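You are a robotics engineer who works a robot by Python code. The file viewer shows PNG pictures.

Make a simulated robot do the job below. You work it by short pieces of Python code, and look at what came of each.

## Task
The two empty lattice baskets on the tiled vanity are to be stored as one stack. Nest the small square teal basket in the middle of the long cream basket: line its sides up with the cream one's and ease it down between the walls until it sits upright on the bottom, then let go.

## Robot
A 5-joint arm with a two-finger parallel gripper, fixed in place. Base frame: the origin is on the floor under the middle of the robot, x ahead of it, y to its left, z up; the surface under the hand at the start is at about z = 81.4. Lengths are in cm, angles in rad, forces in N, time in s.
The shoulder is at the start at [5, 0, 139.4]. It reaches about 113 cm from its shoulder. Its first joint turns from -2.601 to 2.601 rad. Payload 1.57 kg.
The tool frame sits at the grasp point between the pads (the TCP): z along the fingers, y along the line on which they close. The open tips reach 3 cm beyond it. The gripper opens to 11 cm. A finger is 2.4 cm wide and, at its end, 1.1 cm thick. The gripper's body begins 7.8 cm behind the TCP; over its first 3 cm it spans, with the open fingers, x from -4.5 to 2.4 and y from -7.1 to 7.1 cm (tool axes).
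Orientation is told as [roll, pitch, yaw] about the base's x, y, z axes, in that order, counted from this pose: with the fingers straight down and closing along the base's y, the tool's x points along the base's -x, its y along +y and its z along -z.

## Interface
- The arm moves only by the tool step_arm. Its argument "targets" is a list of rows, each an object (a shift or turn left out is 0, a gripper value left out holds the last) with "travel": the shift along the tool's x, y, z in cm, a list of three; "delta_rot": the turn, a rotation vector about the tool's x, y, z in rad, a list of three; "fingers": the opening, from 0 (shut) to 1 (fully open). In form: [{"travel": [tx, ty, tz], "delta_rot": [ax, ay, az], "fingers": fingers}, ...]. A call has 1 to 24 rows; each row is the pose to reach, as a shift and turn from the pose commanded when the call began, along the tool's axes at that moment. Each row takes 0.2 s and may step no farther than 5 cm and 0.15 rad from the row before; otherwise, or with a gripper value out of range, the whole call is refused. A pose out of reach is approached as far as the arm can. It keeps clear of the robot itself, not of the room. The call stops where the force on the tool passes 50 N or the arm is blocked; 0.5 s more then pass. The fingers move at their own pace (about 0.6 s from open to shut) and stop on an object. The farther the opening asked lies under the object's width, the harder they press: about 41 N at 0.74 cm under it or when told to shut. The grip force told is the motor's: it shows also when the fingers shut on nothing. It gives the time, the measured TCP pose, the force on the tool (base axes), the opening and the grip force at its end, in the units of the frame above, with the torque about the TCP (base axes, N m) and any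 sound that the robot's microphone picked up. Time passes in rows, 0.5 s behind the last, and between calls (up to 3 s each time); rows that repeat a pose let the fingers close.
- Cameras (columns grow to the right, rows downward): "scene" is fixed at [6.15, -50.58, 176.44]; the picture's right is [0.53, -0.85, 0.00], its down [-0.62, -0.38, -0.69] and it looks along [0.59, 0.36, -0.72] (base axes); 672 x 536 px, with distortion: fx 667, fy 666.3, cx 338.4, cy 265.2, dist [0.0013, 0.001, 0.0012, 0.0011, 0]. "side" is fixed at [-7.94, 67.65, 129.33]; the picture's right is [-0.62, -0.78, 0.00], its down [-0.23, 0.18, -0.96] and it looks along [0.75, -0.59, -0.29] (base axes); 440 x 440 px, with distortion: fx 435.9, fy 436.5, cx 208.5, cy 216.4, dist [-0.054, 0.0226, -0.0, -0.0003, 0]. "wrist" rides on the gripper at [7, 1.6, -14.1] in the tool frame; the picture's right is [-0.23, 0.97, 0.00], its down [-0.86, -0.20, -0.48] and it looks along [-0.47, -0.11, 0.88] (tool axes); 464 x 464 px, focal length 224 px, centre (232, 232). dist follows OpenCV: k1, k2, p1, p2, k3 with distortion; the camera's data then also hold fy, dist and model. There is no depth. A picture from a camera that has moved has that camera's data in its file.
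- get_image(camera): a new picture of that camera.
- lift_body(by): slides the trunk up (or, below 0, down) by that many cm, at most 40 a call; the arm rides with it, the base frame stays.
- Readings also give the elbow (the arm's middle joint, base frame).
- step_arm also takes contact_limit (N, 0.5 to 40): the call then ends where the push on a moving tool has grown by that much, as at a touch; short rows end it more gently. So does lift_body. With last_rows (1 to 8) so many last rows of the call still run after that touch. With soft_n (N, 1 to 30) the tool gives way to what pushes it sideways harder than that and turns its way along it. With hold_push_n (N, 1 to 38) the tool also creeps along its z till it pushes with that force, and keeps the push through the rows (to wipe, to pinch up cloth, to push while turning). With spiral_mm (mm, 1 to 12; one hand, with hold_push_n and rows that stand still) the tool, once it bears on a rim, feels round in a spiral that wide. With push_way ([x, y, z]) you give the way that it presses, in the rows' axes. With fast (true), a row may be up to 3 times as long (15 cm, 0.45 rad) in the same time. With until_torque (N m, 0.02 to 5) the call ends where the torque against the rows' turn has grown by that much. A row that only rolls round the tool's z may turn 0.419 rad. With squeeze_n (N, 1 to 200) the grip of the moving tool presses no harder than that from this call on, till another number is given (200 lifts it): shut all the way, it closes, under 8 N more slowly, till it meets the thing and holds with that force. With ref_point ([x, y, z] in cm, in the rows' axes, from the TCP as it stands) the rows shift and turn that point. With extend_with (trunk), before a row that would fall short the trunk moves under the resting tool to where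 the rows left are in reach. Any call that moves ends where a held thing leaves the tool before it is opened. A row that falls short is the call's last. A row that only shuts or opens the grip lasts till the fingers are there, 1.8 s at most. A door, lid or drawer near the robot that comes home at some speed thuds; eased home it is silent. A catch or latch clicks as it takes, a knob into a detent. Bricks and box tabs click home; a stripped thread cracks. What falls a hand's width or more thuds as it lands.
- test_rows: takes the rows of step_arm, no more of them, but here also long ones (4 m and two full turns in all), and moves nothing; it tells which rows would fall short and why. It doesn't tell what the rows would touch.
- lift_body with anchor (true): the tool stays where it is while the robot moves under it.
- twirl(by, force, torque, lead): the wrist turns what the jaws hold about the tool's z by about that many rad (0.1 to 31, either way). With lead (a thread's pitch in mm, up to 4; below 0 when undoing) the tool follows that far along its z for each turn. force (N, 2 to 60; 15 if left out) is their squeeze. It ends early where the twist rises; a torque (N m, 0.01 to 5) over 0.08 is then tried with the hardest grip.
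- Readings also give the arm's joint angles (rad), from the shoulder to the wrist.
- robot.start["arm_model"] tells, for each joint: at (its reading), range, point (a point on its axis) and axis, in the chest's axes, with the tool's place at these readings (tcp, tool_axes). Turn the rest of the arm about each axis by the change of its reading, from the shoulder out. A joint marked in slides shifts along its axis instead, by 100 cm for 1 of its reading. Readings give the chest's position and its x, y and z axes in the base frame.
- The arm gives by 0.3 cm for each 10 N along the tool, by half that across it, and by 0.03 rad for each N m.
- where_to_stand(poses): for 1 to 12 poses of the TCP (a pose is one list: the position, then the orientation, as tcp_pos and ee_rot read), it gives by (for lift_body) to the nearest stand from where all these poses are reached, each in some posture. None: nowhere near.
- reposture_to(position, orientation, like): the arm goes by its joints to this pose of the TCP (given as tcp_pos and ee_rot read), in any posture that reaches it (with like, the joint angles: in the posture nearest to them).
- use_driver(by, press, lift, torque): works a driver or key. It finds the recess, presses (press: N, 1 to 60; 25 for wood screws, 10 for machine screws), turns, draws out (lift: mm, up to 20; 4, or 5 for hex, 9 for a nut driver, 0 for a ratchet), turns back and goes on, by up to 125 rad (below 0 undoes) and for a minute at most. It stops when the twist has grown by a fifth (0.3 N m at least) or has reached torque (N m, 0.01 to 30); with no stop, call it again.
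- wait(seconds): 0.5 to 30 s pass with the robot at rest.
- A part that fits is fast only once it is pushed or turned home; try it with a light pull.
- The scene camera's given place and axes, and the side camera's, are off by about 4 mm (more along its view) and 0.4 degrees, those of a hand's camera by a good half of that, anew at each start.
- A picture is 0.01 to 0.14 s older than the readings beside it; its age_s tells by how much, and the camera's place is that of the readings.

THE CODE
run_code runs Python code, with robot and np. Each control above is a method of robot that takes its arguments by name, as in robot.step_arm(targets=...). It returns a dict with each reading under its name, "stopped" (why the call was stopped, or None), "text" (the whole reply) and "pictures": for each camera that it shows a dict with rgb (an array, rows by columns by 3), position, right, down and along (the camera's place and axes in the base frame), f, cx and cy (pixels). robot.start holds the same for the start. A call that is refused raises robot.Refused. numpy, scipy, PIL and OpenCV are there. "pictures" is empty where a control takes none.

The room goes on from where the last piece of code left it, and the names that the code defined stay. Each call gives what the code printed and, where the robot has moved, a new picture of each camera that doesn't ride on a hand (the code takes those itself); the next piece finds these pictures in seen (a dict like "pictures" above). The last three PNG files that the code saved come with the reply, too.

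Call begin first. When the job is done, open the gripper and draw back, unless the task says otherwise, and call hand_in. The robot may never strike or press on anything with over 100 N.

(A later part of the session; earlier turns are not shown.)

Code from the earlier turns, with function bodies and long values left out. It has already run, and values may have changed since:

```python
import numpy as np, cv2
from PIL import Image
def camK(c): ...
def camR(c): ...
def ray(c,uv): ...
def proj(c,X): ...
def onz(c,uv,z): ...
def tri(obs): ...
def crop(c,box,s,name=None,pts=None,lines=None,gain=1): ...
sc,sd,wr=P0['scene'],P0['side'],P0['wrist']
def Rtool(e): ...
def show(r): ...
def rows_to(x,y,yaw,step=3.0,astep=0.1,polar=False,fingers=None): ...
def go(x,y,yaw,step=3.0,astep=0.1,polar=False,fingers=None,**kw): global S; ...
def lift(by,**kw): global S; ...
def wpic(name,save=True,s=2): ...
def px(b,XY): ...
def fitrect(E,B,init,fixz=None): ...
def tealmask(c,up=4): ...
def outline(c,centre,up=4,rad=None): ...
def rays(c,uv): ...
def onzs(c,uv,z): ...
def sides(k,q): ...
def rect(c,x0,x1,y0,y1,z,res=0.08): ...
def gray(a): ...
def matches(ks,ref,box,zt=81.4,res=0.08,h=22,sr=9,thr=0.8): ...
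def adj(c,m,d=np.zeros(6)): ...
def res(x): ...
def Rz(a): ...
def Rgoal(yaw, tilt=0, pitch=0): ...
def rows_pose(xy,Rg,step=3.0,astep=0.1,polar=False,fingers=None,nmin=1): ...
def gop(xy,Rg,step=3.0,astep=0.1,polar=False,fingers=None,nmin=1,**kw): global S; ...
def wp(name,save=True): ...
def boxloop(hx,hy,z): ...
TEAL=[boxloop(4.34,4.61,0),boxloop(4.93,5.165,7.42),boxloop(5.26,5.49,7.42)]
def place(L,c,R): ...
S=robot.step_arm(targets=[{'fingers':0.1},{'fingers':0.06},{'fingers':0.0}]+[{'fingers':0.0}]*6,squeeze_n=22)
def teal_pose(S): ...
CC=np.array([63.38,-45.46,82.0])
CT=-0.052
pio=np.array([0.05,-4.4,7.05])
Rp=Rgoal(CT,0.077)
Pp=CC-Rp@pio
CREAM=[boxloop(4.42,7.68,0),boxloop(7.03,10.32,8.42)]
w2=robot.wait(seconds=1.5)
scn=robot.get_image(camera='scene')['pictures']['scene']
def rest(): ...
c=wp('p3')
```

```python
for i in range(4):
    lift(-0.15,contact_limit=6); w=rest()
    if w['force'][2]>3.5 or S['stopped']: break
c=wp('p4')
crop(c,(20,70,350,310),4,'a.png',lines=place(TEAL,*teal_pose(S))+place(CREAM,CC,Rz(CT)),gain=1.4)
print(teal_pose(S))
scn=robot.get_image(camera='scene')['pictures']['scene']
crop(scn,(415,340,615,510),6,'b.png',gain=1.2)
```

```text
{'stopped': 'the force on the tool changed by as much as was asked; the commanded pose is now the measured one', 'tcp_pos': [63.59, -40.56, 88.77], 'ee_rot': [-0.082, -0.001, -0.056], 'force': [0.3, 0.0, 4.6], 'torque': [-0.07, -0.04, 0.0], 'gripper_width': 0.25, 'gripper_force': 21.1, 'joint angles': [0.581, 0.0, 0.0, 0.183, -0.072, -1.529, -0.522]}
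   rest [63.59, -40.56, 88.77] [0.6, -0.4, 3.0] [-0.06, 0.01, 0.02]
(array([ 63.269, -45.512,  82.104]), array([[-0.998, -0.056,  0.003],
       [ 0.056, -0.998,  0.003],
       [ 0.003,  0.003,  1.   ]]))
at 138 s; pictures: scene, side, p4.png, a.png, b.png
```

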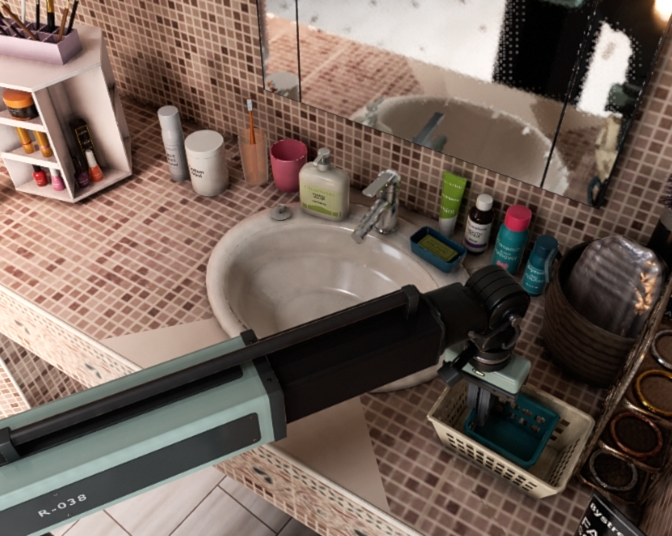

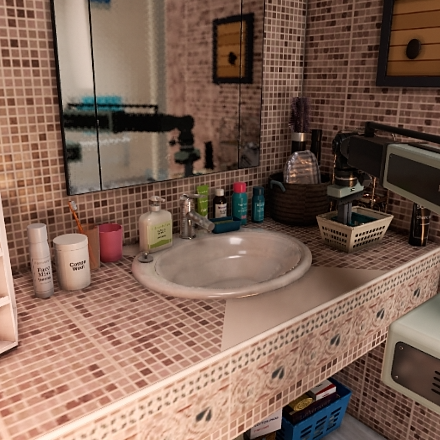

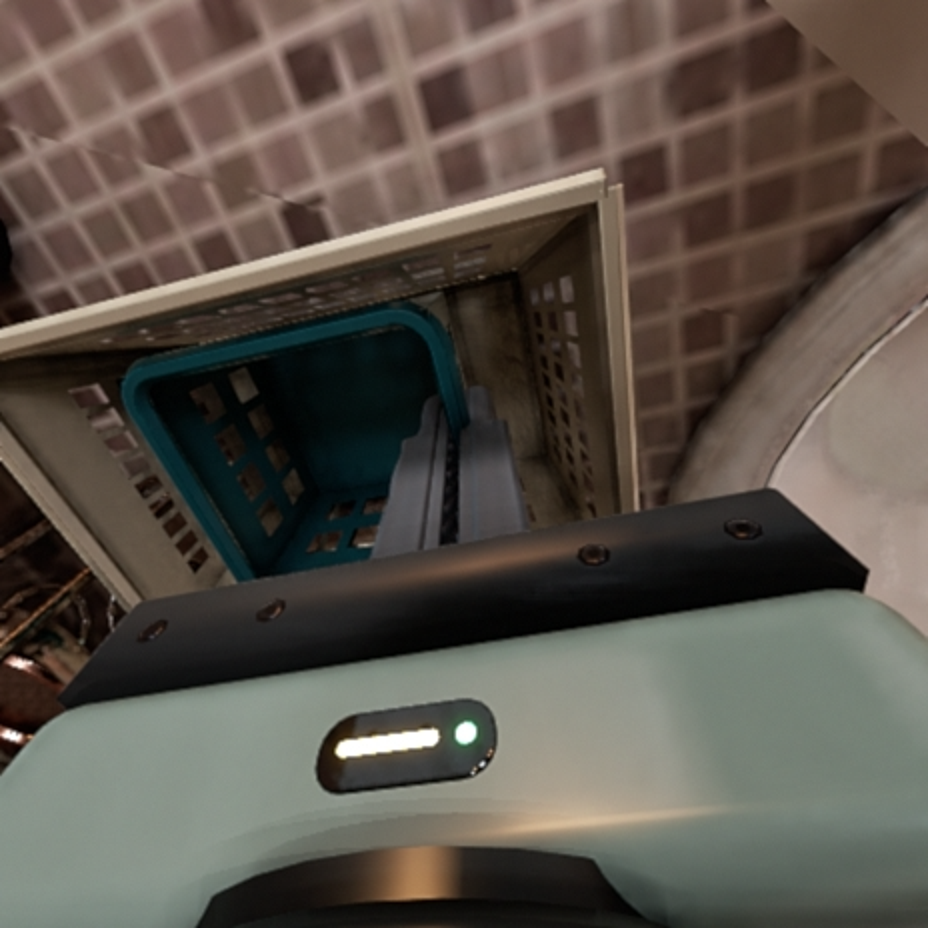

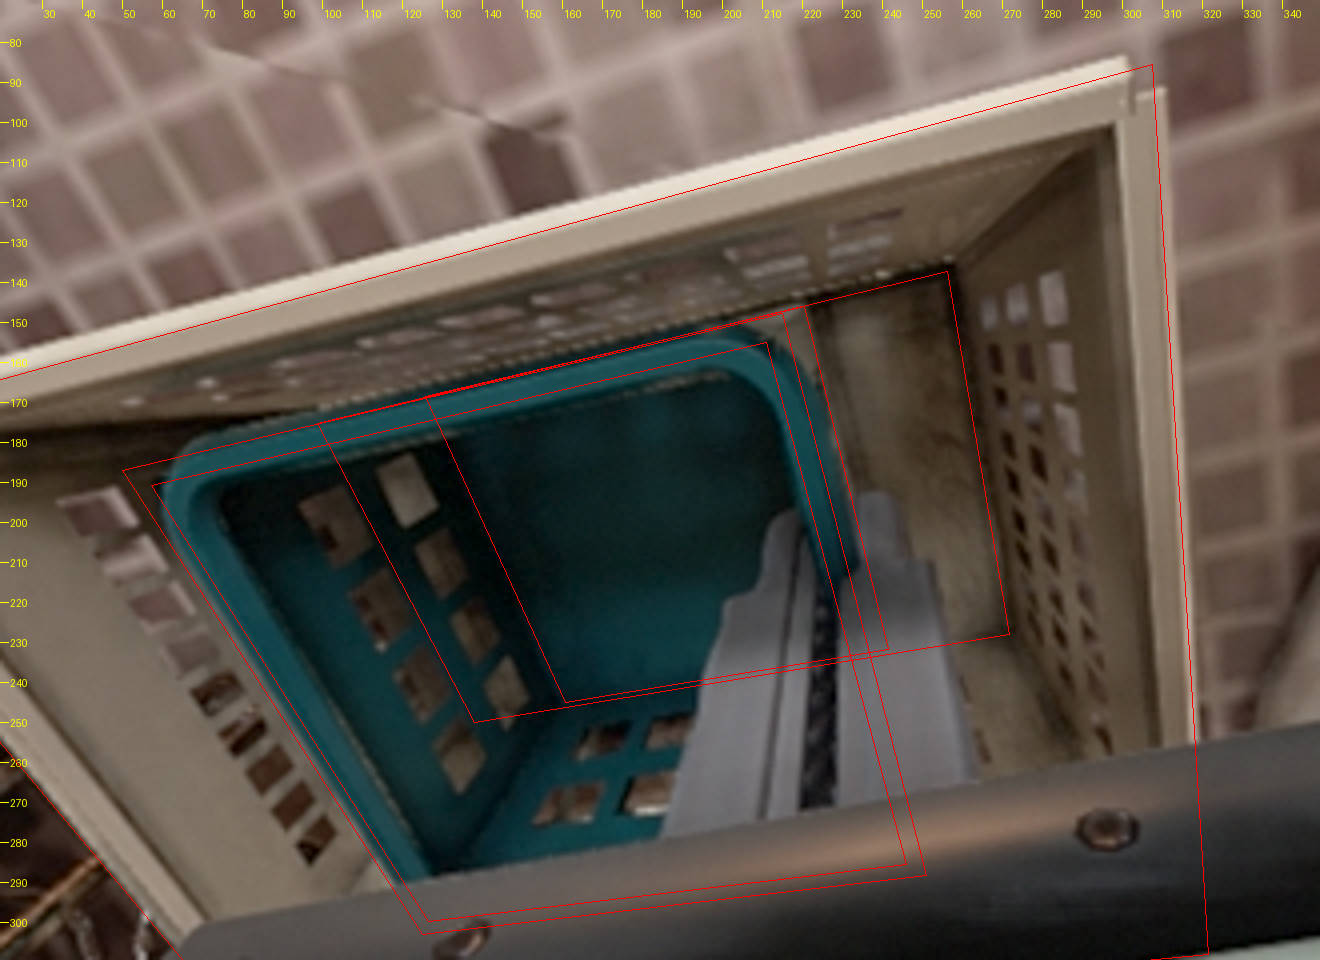

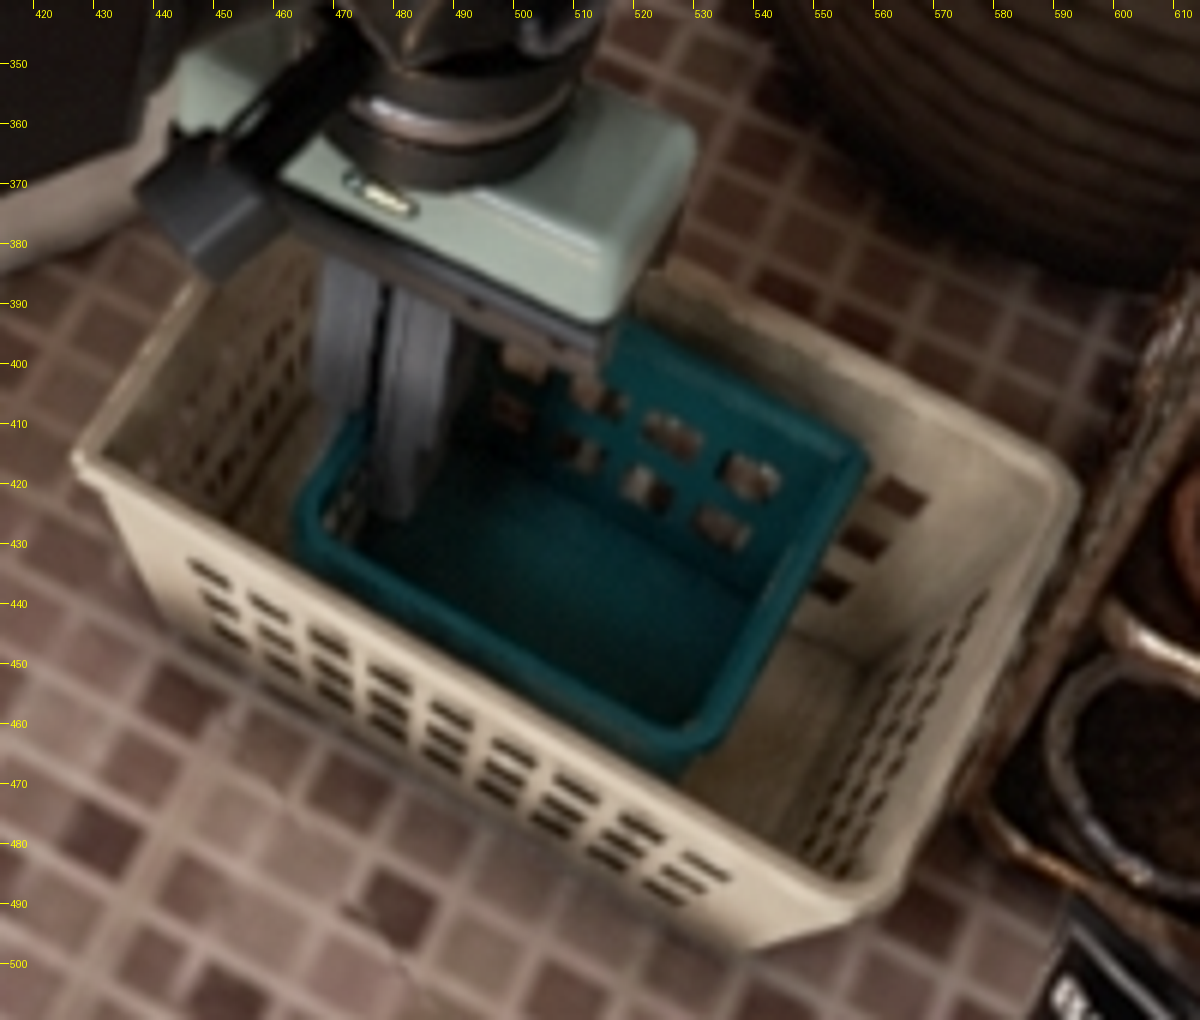

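```python
lift(0.06); w=rest()
S=robot.step_arm(targets=[{'fingers':f} for f in (0.05,0.08,0.11,0.15,0.2,0.2,0.2,0.2)]); show(S)
w=rest()
c=wp('p5')
crop(c,(20,70,350,310),4,'a.png',lines=place(TEAL,*teal_pose(S))+place(CREAM,CC,Rz(CT)),gain=1.4)
```

```text
{'stopped': None, 'tcp_pos': [63.51, -40.53, 88.74], 'ee_rot': [-0.081, -0.002, -0.059], 'force': [0.3, 0.4, -1.0], 'torque': [0.03, 0.0, 0.01], 'gripper_width': 0.25, 'gripper_force': 20.4, 'joint angles': [0.581, 0.0, 0.0, 0.183, -0.07, -1.531, -0.524]}
   rest [63.51, -40.54, 88.75] [-1.0, 0.0, -0.4] [0.04, 0.02, 0.0]
{'stopped': None, 'tcp_pos': [63.52, -40.54, 88.75], 'ee_rot': [-0.08, -0.002, -0.059], 'force': [-0.6, -0.1, -0.7], 'torque': [0.0, -0.03, 0.0], 'gripper_width': 2.16, 'gripper_force': 0.0, 'joint angles': [0.583, 0.0, 0.0, 0.183, -0.068, -1.532, -0.524]}
   rest [63.52, -40.54, 88.75] [0.5, -0.8, -0.7] [-0.03, 0.01, 0.01]
at 144 s; pictures: scene, side, p5.png, a.png
```

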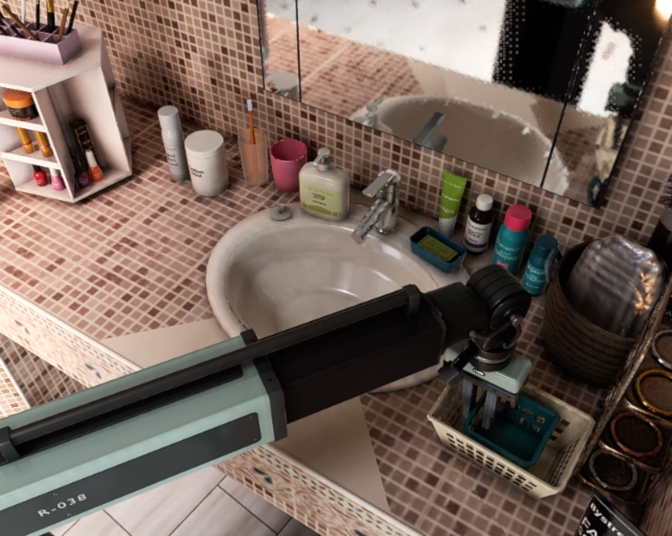

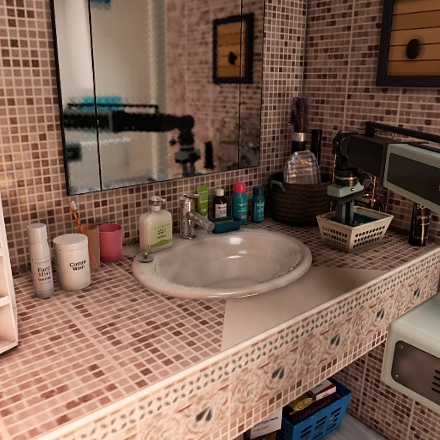

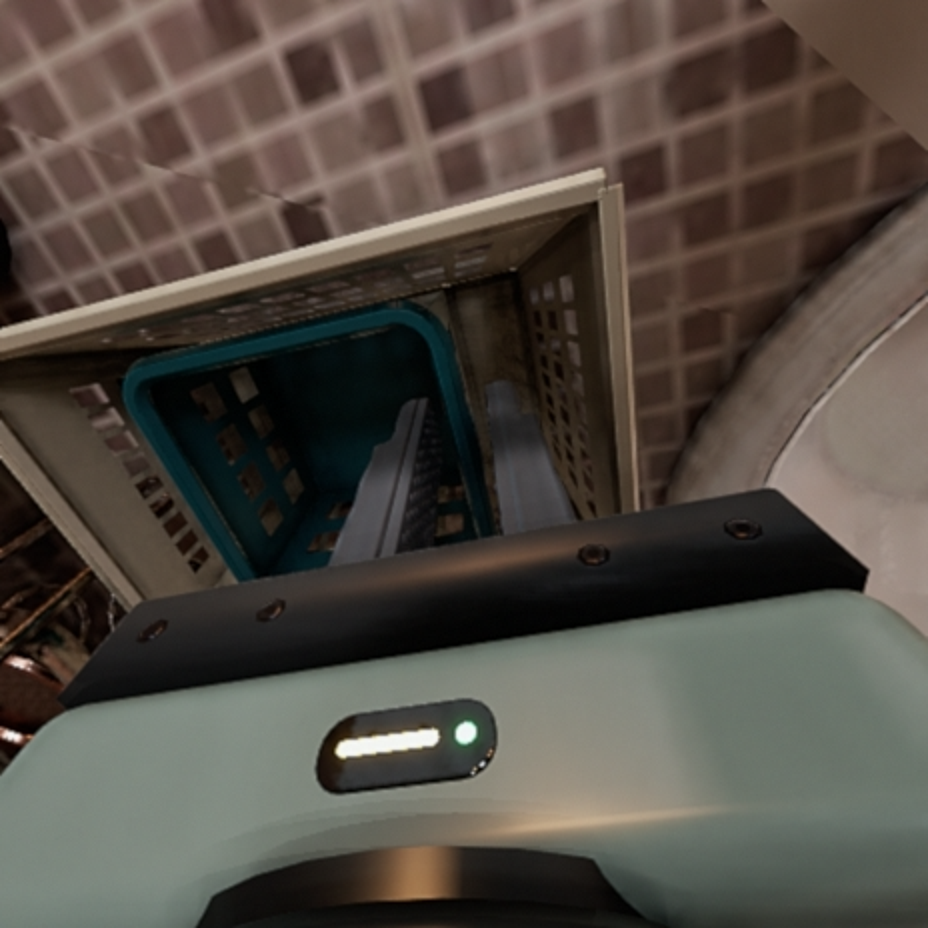

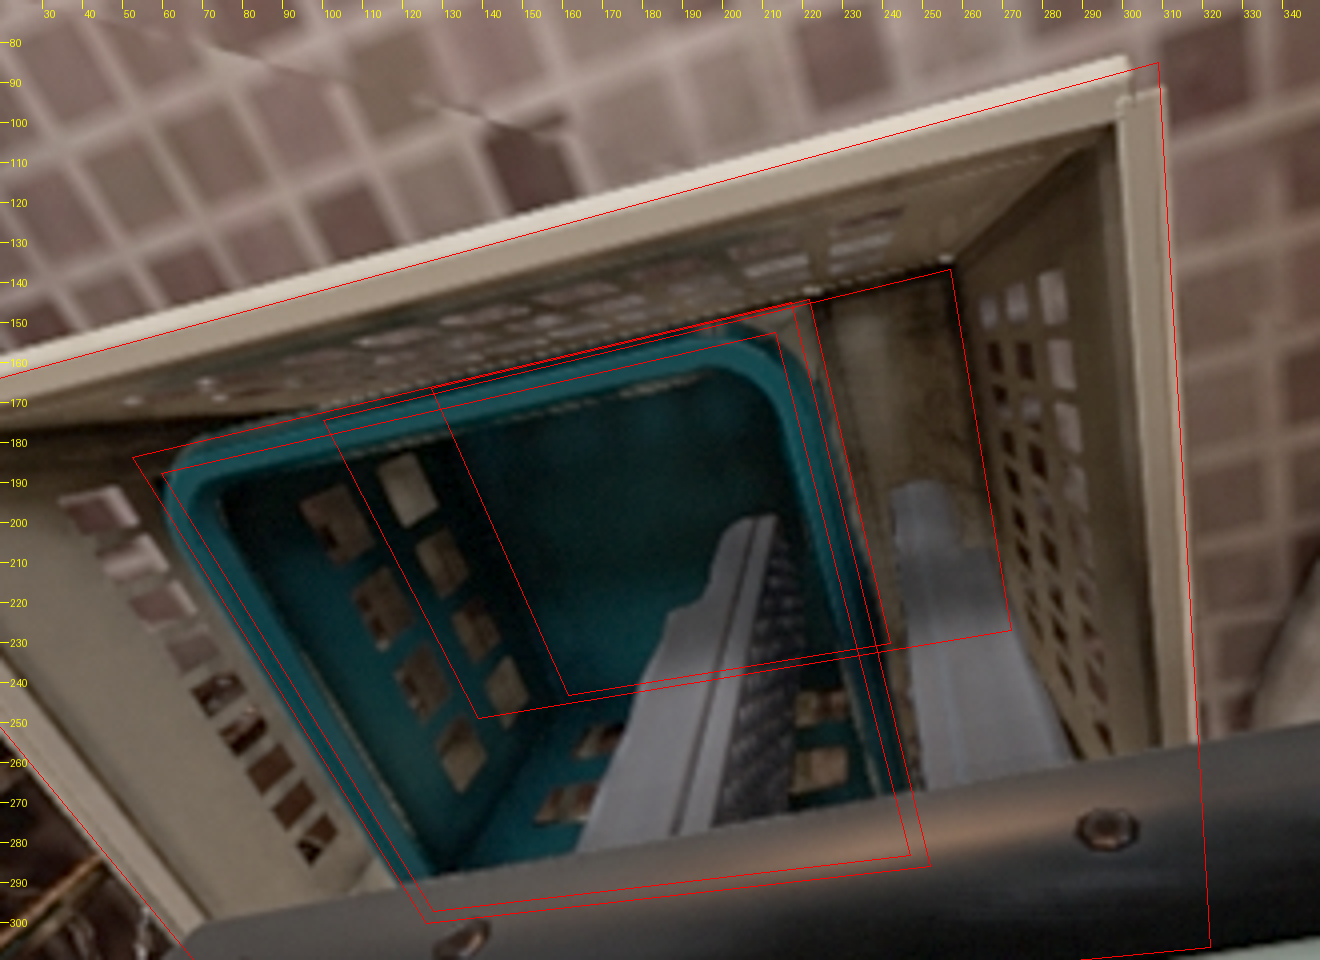

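```python
S=robot.step_arm(targets=[{'fingers':0.25}]*4); show(S)
lift(10.8,contact_limit=3)
gop([67.5,-43],Rgoal(0),step=1.5,astep=0.03,fingers=1.0)
c=wp('f1')
crop(c,(60,10,360,240),4,'a.png',lines=place(TEAL,np.array([63.25,-45.5,82.05]),Rz(CT))+place(CREAM,CC-[0.15,0,0],Rz(CT)),gain=1.4)
gop([65,-36],Rgoal(0),step=1.5,astep=0.03)
c=wp('f2',save=False)
crop(c,(10,30,310,270),4,'b.png',gain=1.5)
```

```text
{'stopped': None, 'tcp_pos': [63.52, -40.54, 88.75], 'ee_rot': [-0.08, -0.002, -0.059], 'force': [0.7, 0.3, -0.5], 'torque': [0.0, 0.05, 0.03], 'gripper_width': 2.75, 'gripper_force': 0.0, 'joint angles': [0.583, 0.0, 0.0, 0.183, -0.068, -1.532, -0.524]}
{'stopped': None, 'tcp_pos': [63.67, -40.54, 99.58], 'ee_rot': [-0.08, -0.002, -0.059], 'force': [-0.1, 0.2, 0.4], 'torque': [0.03, -0.04, 0.0], 'gripper_width': 2.75, 'gripper_force': 0.0, 'joint angles': [0.583, 0.0, 0.0, 0.183, -0.068, -1.532, -0.524]}
{'stopped': None, 'tcp_pos': [67.61, -43.05, 99.49], 'ee_rot': [-0.003, 0.001, 0.001], 'force': [1.0, 0.3, 0.9], 'torque': [0.0, -0.02, -0.03], 'gripper_width': 10.98, 'gripper_force': 0.2, 'joint angles': [0.602, 0.0, 0.0, 0.239, -0.003, -1.571, -0.604]}
{'stopped': None, 'tcp_pos': [64.9, -36.04, 99.51], 'ee_rot': [-0.001, 0.006, 0.001], 'force': [-0.1, -0.2, -0.4], 'torque': [0.04, -0.03, 0.01], 'gripper_width': 10.98, 'gripper_force': 0.0, 'joint angles': [0.541, 0.0, 0.0, 0.178, -0.002, -1.574, -0.543]}
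at 156 s; pictures: scene, side, f1.png, a.png, b.png
```

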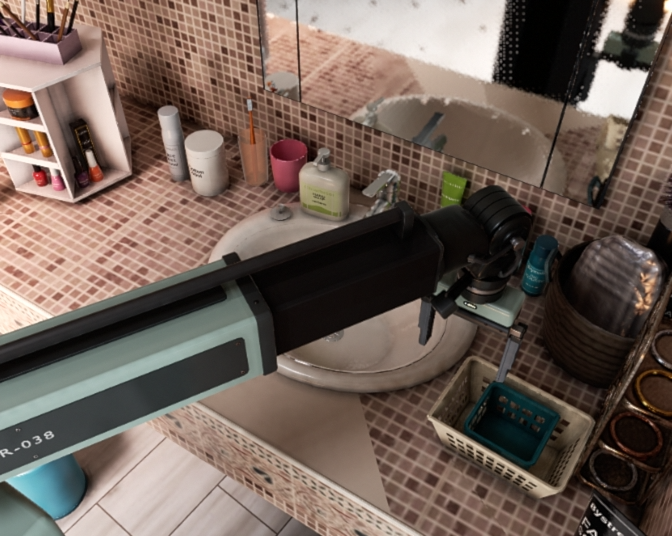

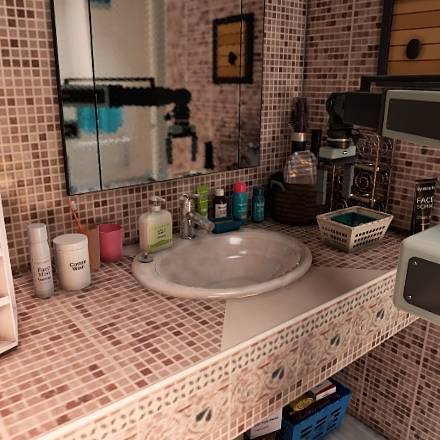

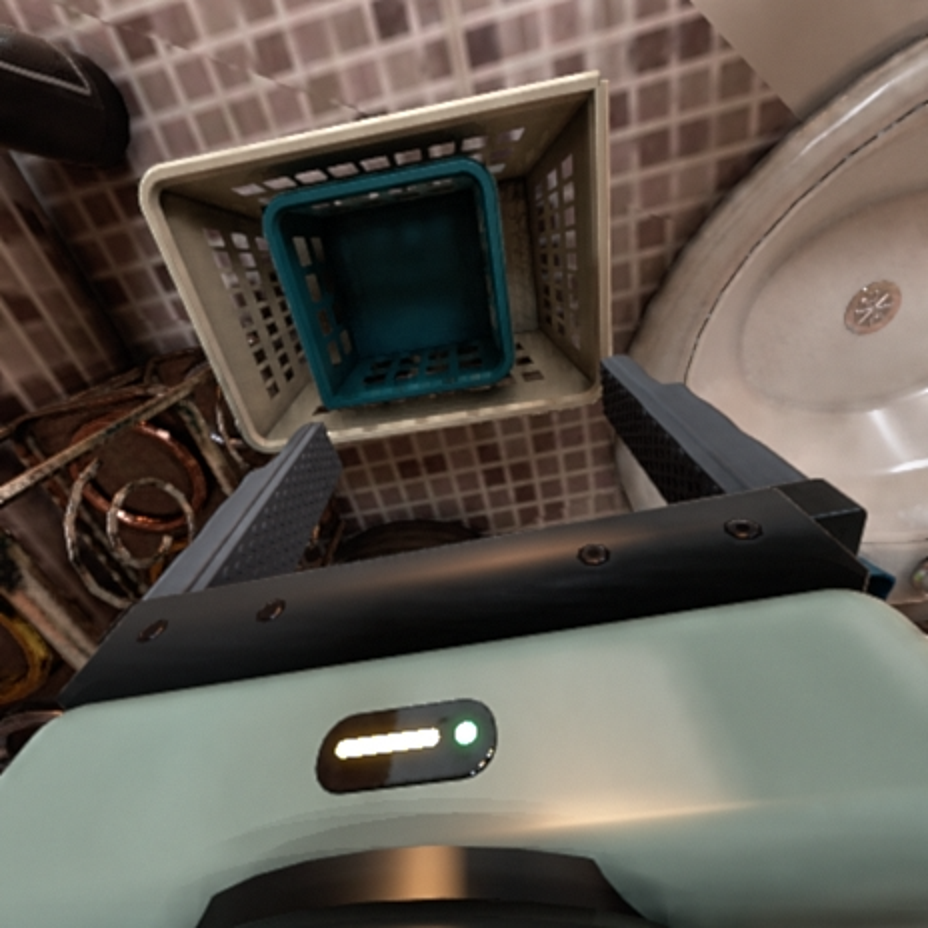

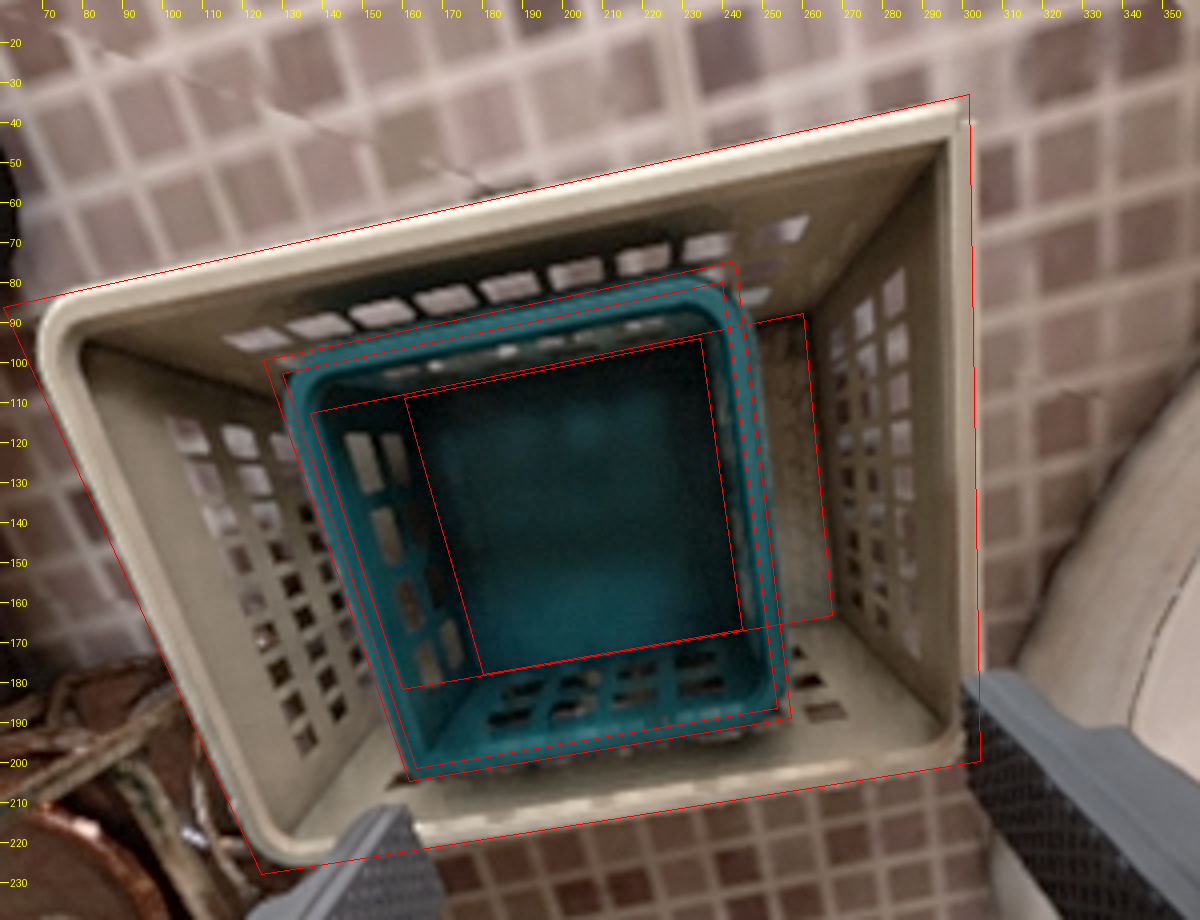

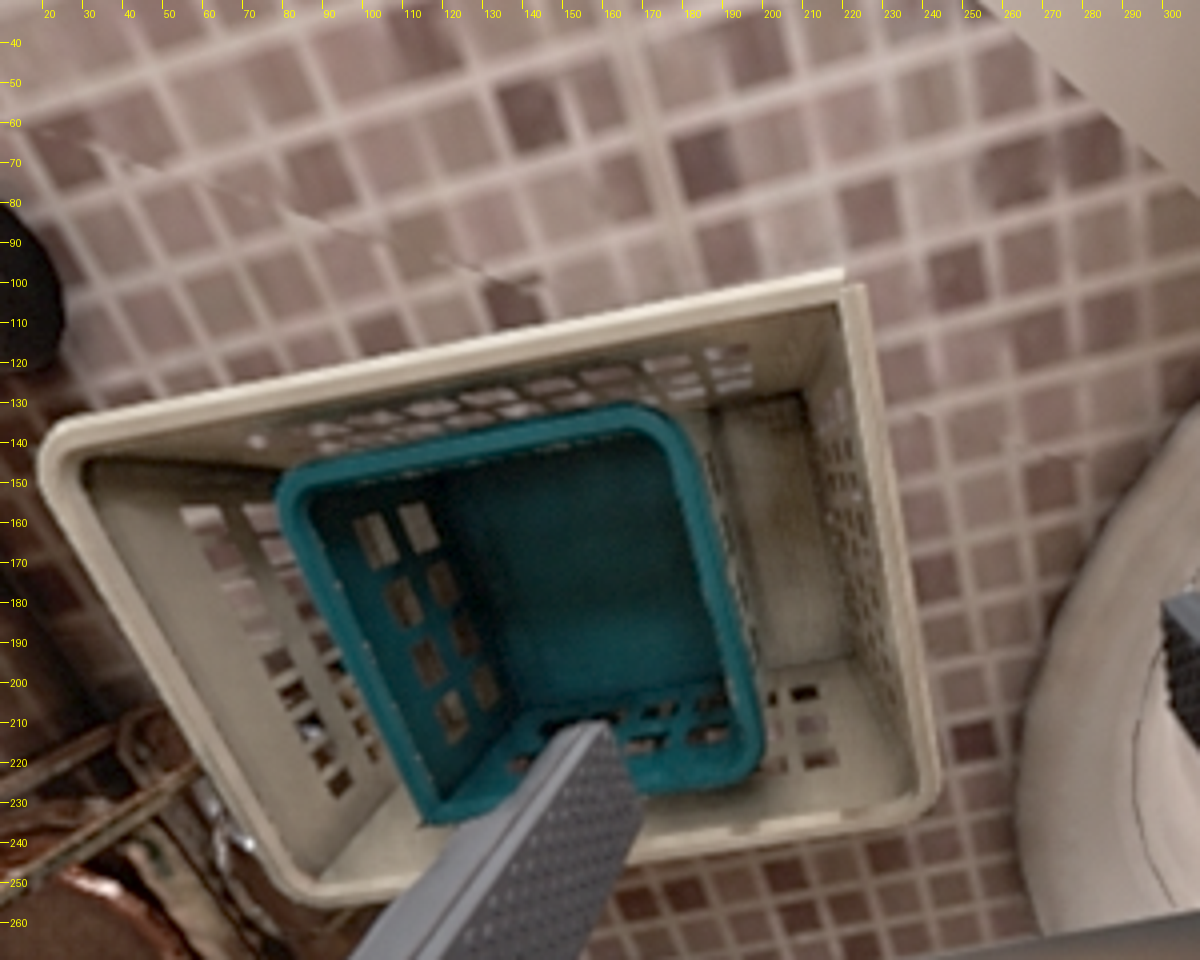

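```python
lift(17)
gop([58,25],Rgoal(0),step=4,polar=True)
robot.wait(seconds=2)
scn=robot.get_image(camera='scene')['pictures']['scene']
crop(scn,(415,340,615,510),5,'a.png',gain=1.2)
Image.fromarray(np.hstack([sc['rgb'],scn['rgb']])).save('b.png')
```

```text
{'stopped': None, 'tcp_pos': [64.93, -35.94, 116.57], 'ee_rot': [0.001, 0.006, 0.001], 'force': [0.7, 0.9, -0.3], 'torque': [0.0, -0.02, 0.0], 'gripper_width': 10.98, 'gripper_force': 0.1, 'joint angles': [0.541, 0.0, 0.0, 0.18, 0.0, -1.576, -0.543]}
Traceback (most recent call last):
  File "code30", line 3, in <module>
    gop([58,25],Rgoal(0),step=4,polar=True)
    ~~~^^^^^^^^^^^^^^^^^^^^^^^^^^^^^^^^^^^^
  File "code18", line 29, in gop
    if 'every row' not in t: raise RuntimeError(t)
                             ^^^^^^^^^^^^^^^^^^^^^
RuntimeError: would fall short: row 16, 17 (row 16: the arm can't take that pose from this posture; short by 1.1 cm and 0.0 rad; another posture of the arm reaches the last pose; with extend_with the robot looks for a place from which the rows are in reach)
at 159 s; pictures: scene, side
```

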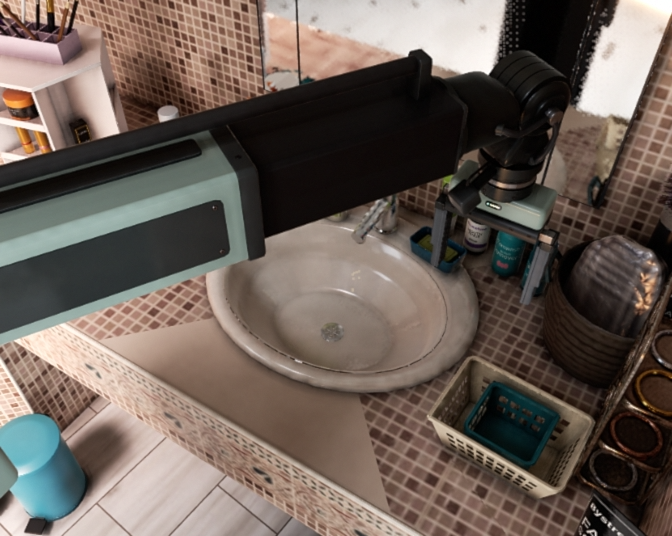

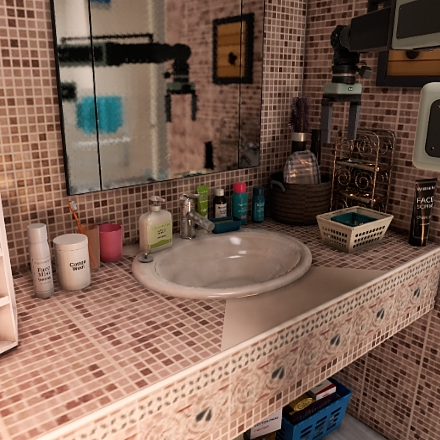

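```python
gop([73,-2],Rgoal(0),step=3,polar=True)
gop([72,30],Rgoal(0),step=3,polar=True)
robot.wait(seconds=2)
scn=robot.get_image(camera='scene')['pictures']['scene']
crop(scn,(415,340,615,510),5,'a.png',gain=1.2)
Image.fromarray(np.hstack([sc['rgb'],scn['rgb']])).save('b.png')
```

```text
{'stopped': None, 'tcp_pos': [72.86, -2.1, 116.56], 'ee_rot': [0.004, -0.001, 0.002], 'force': [0.4, -0.4, 0.7], 'torque': [0.01, -0.02, -0.02], 'gripper_width': 10.98, 'gripper_force': 0.1, 'joint angles': [0.03, 0.0, 0.0, 0.159, 0.003, -1.569, -0.031]}
{'stopped': None, 'tcp_pos': [72.05, 30.34, 116.52], 'ee_rot': [-0.003, -0.003, 0.001], 'force': [0.4, -0.5, -0.1], 'torque': [-0.01, -0.02, 0.01], 'gripper_width': 10.98, 'gripper_force': 0.1, 'joint angles': [-0.424, 0.0, 0.0, 0.215, -0.003, -1.571, 0.422]}
at 168 s; pictures: scene, side, a.png, b.png
```

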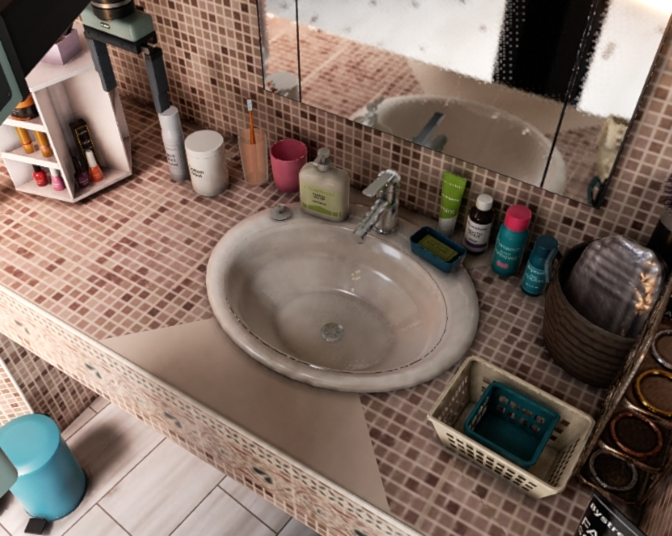

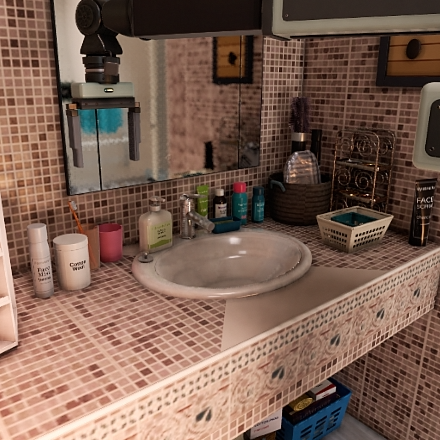

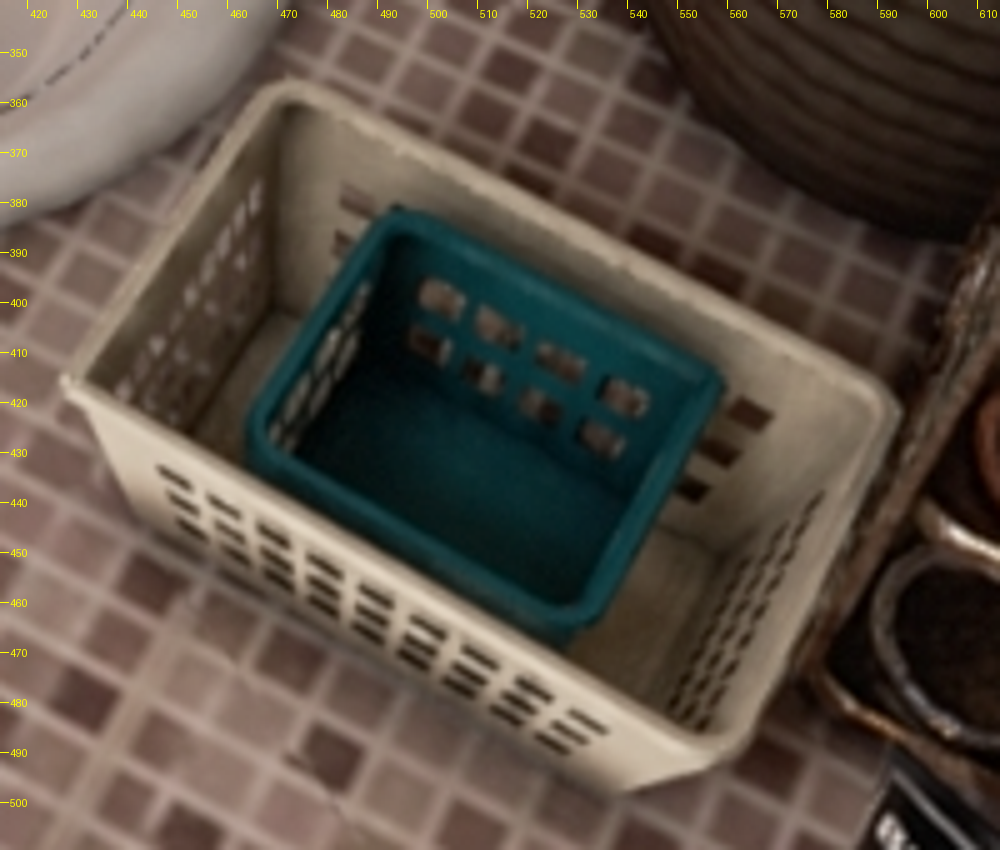

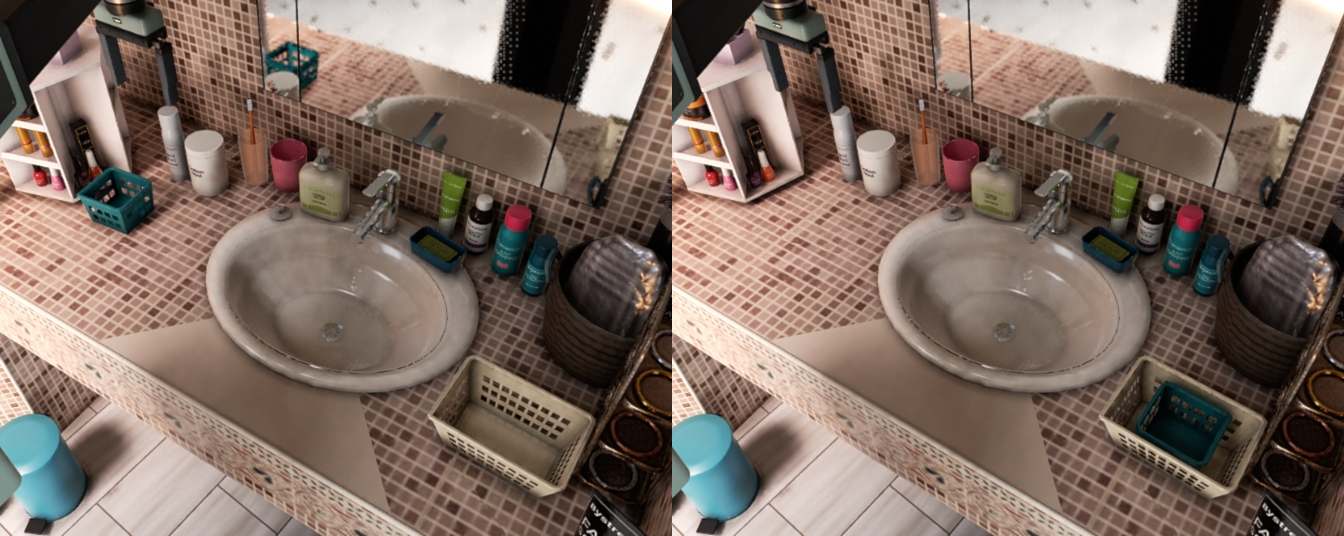

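Request:
hand_in()

```text
Handed in.
```

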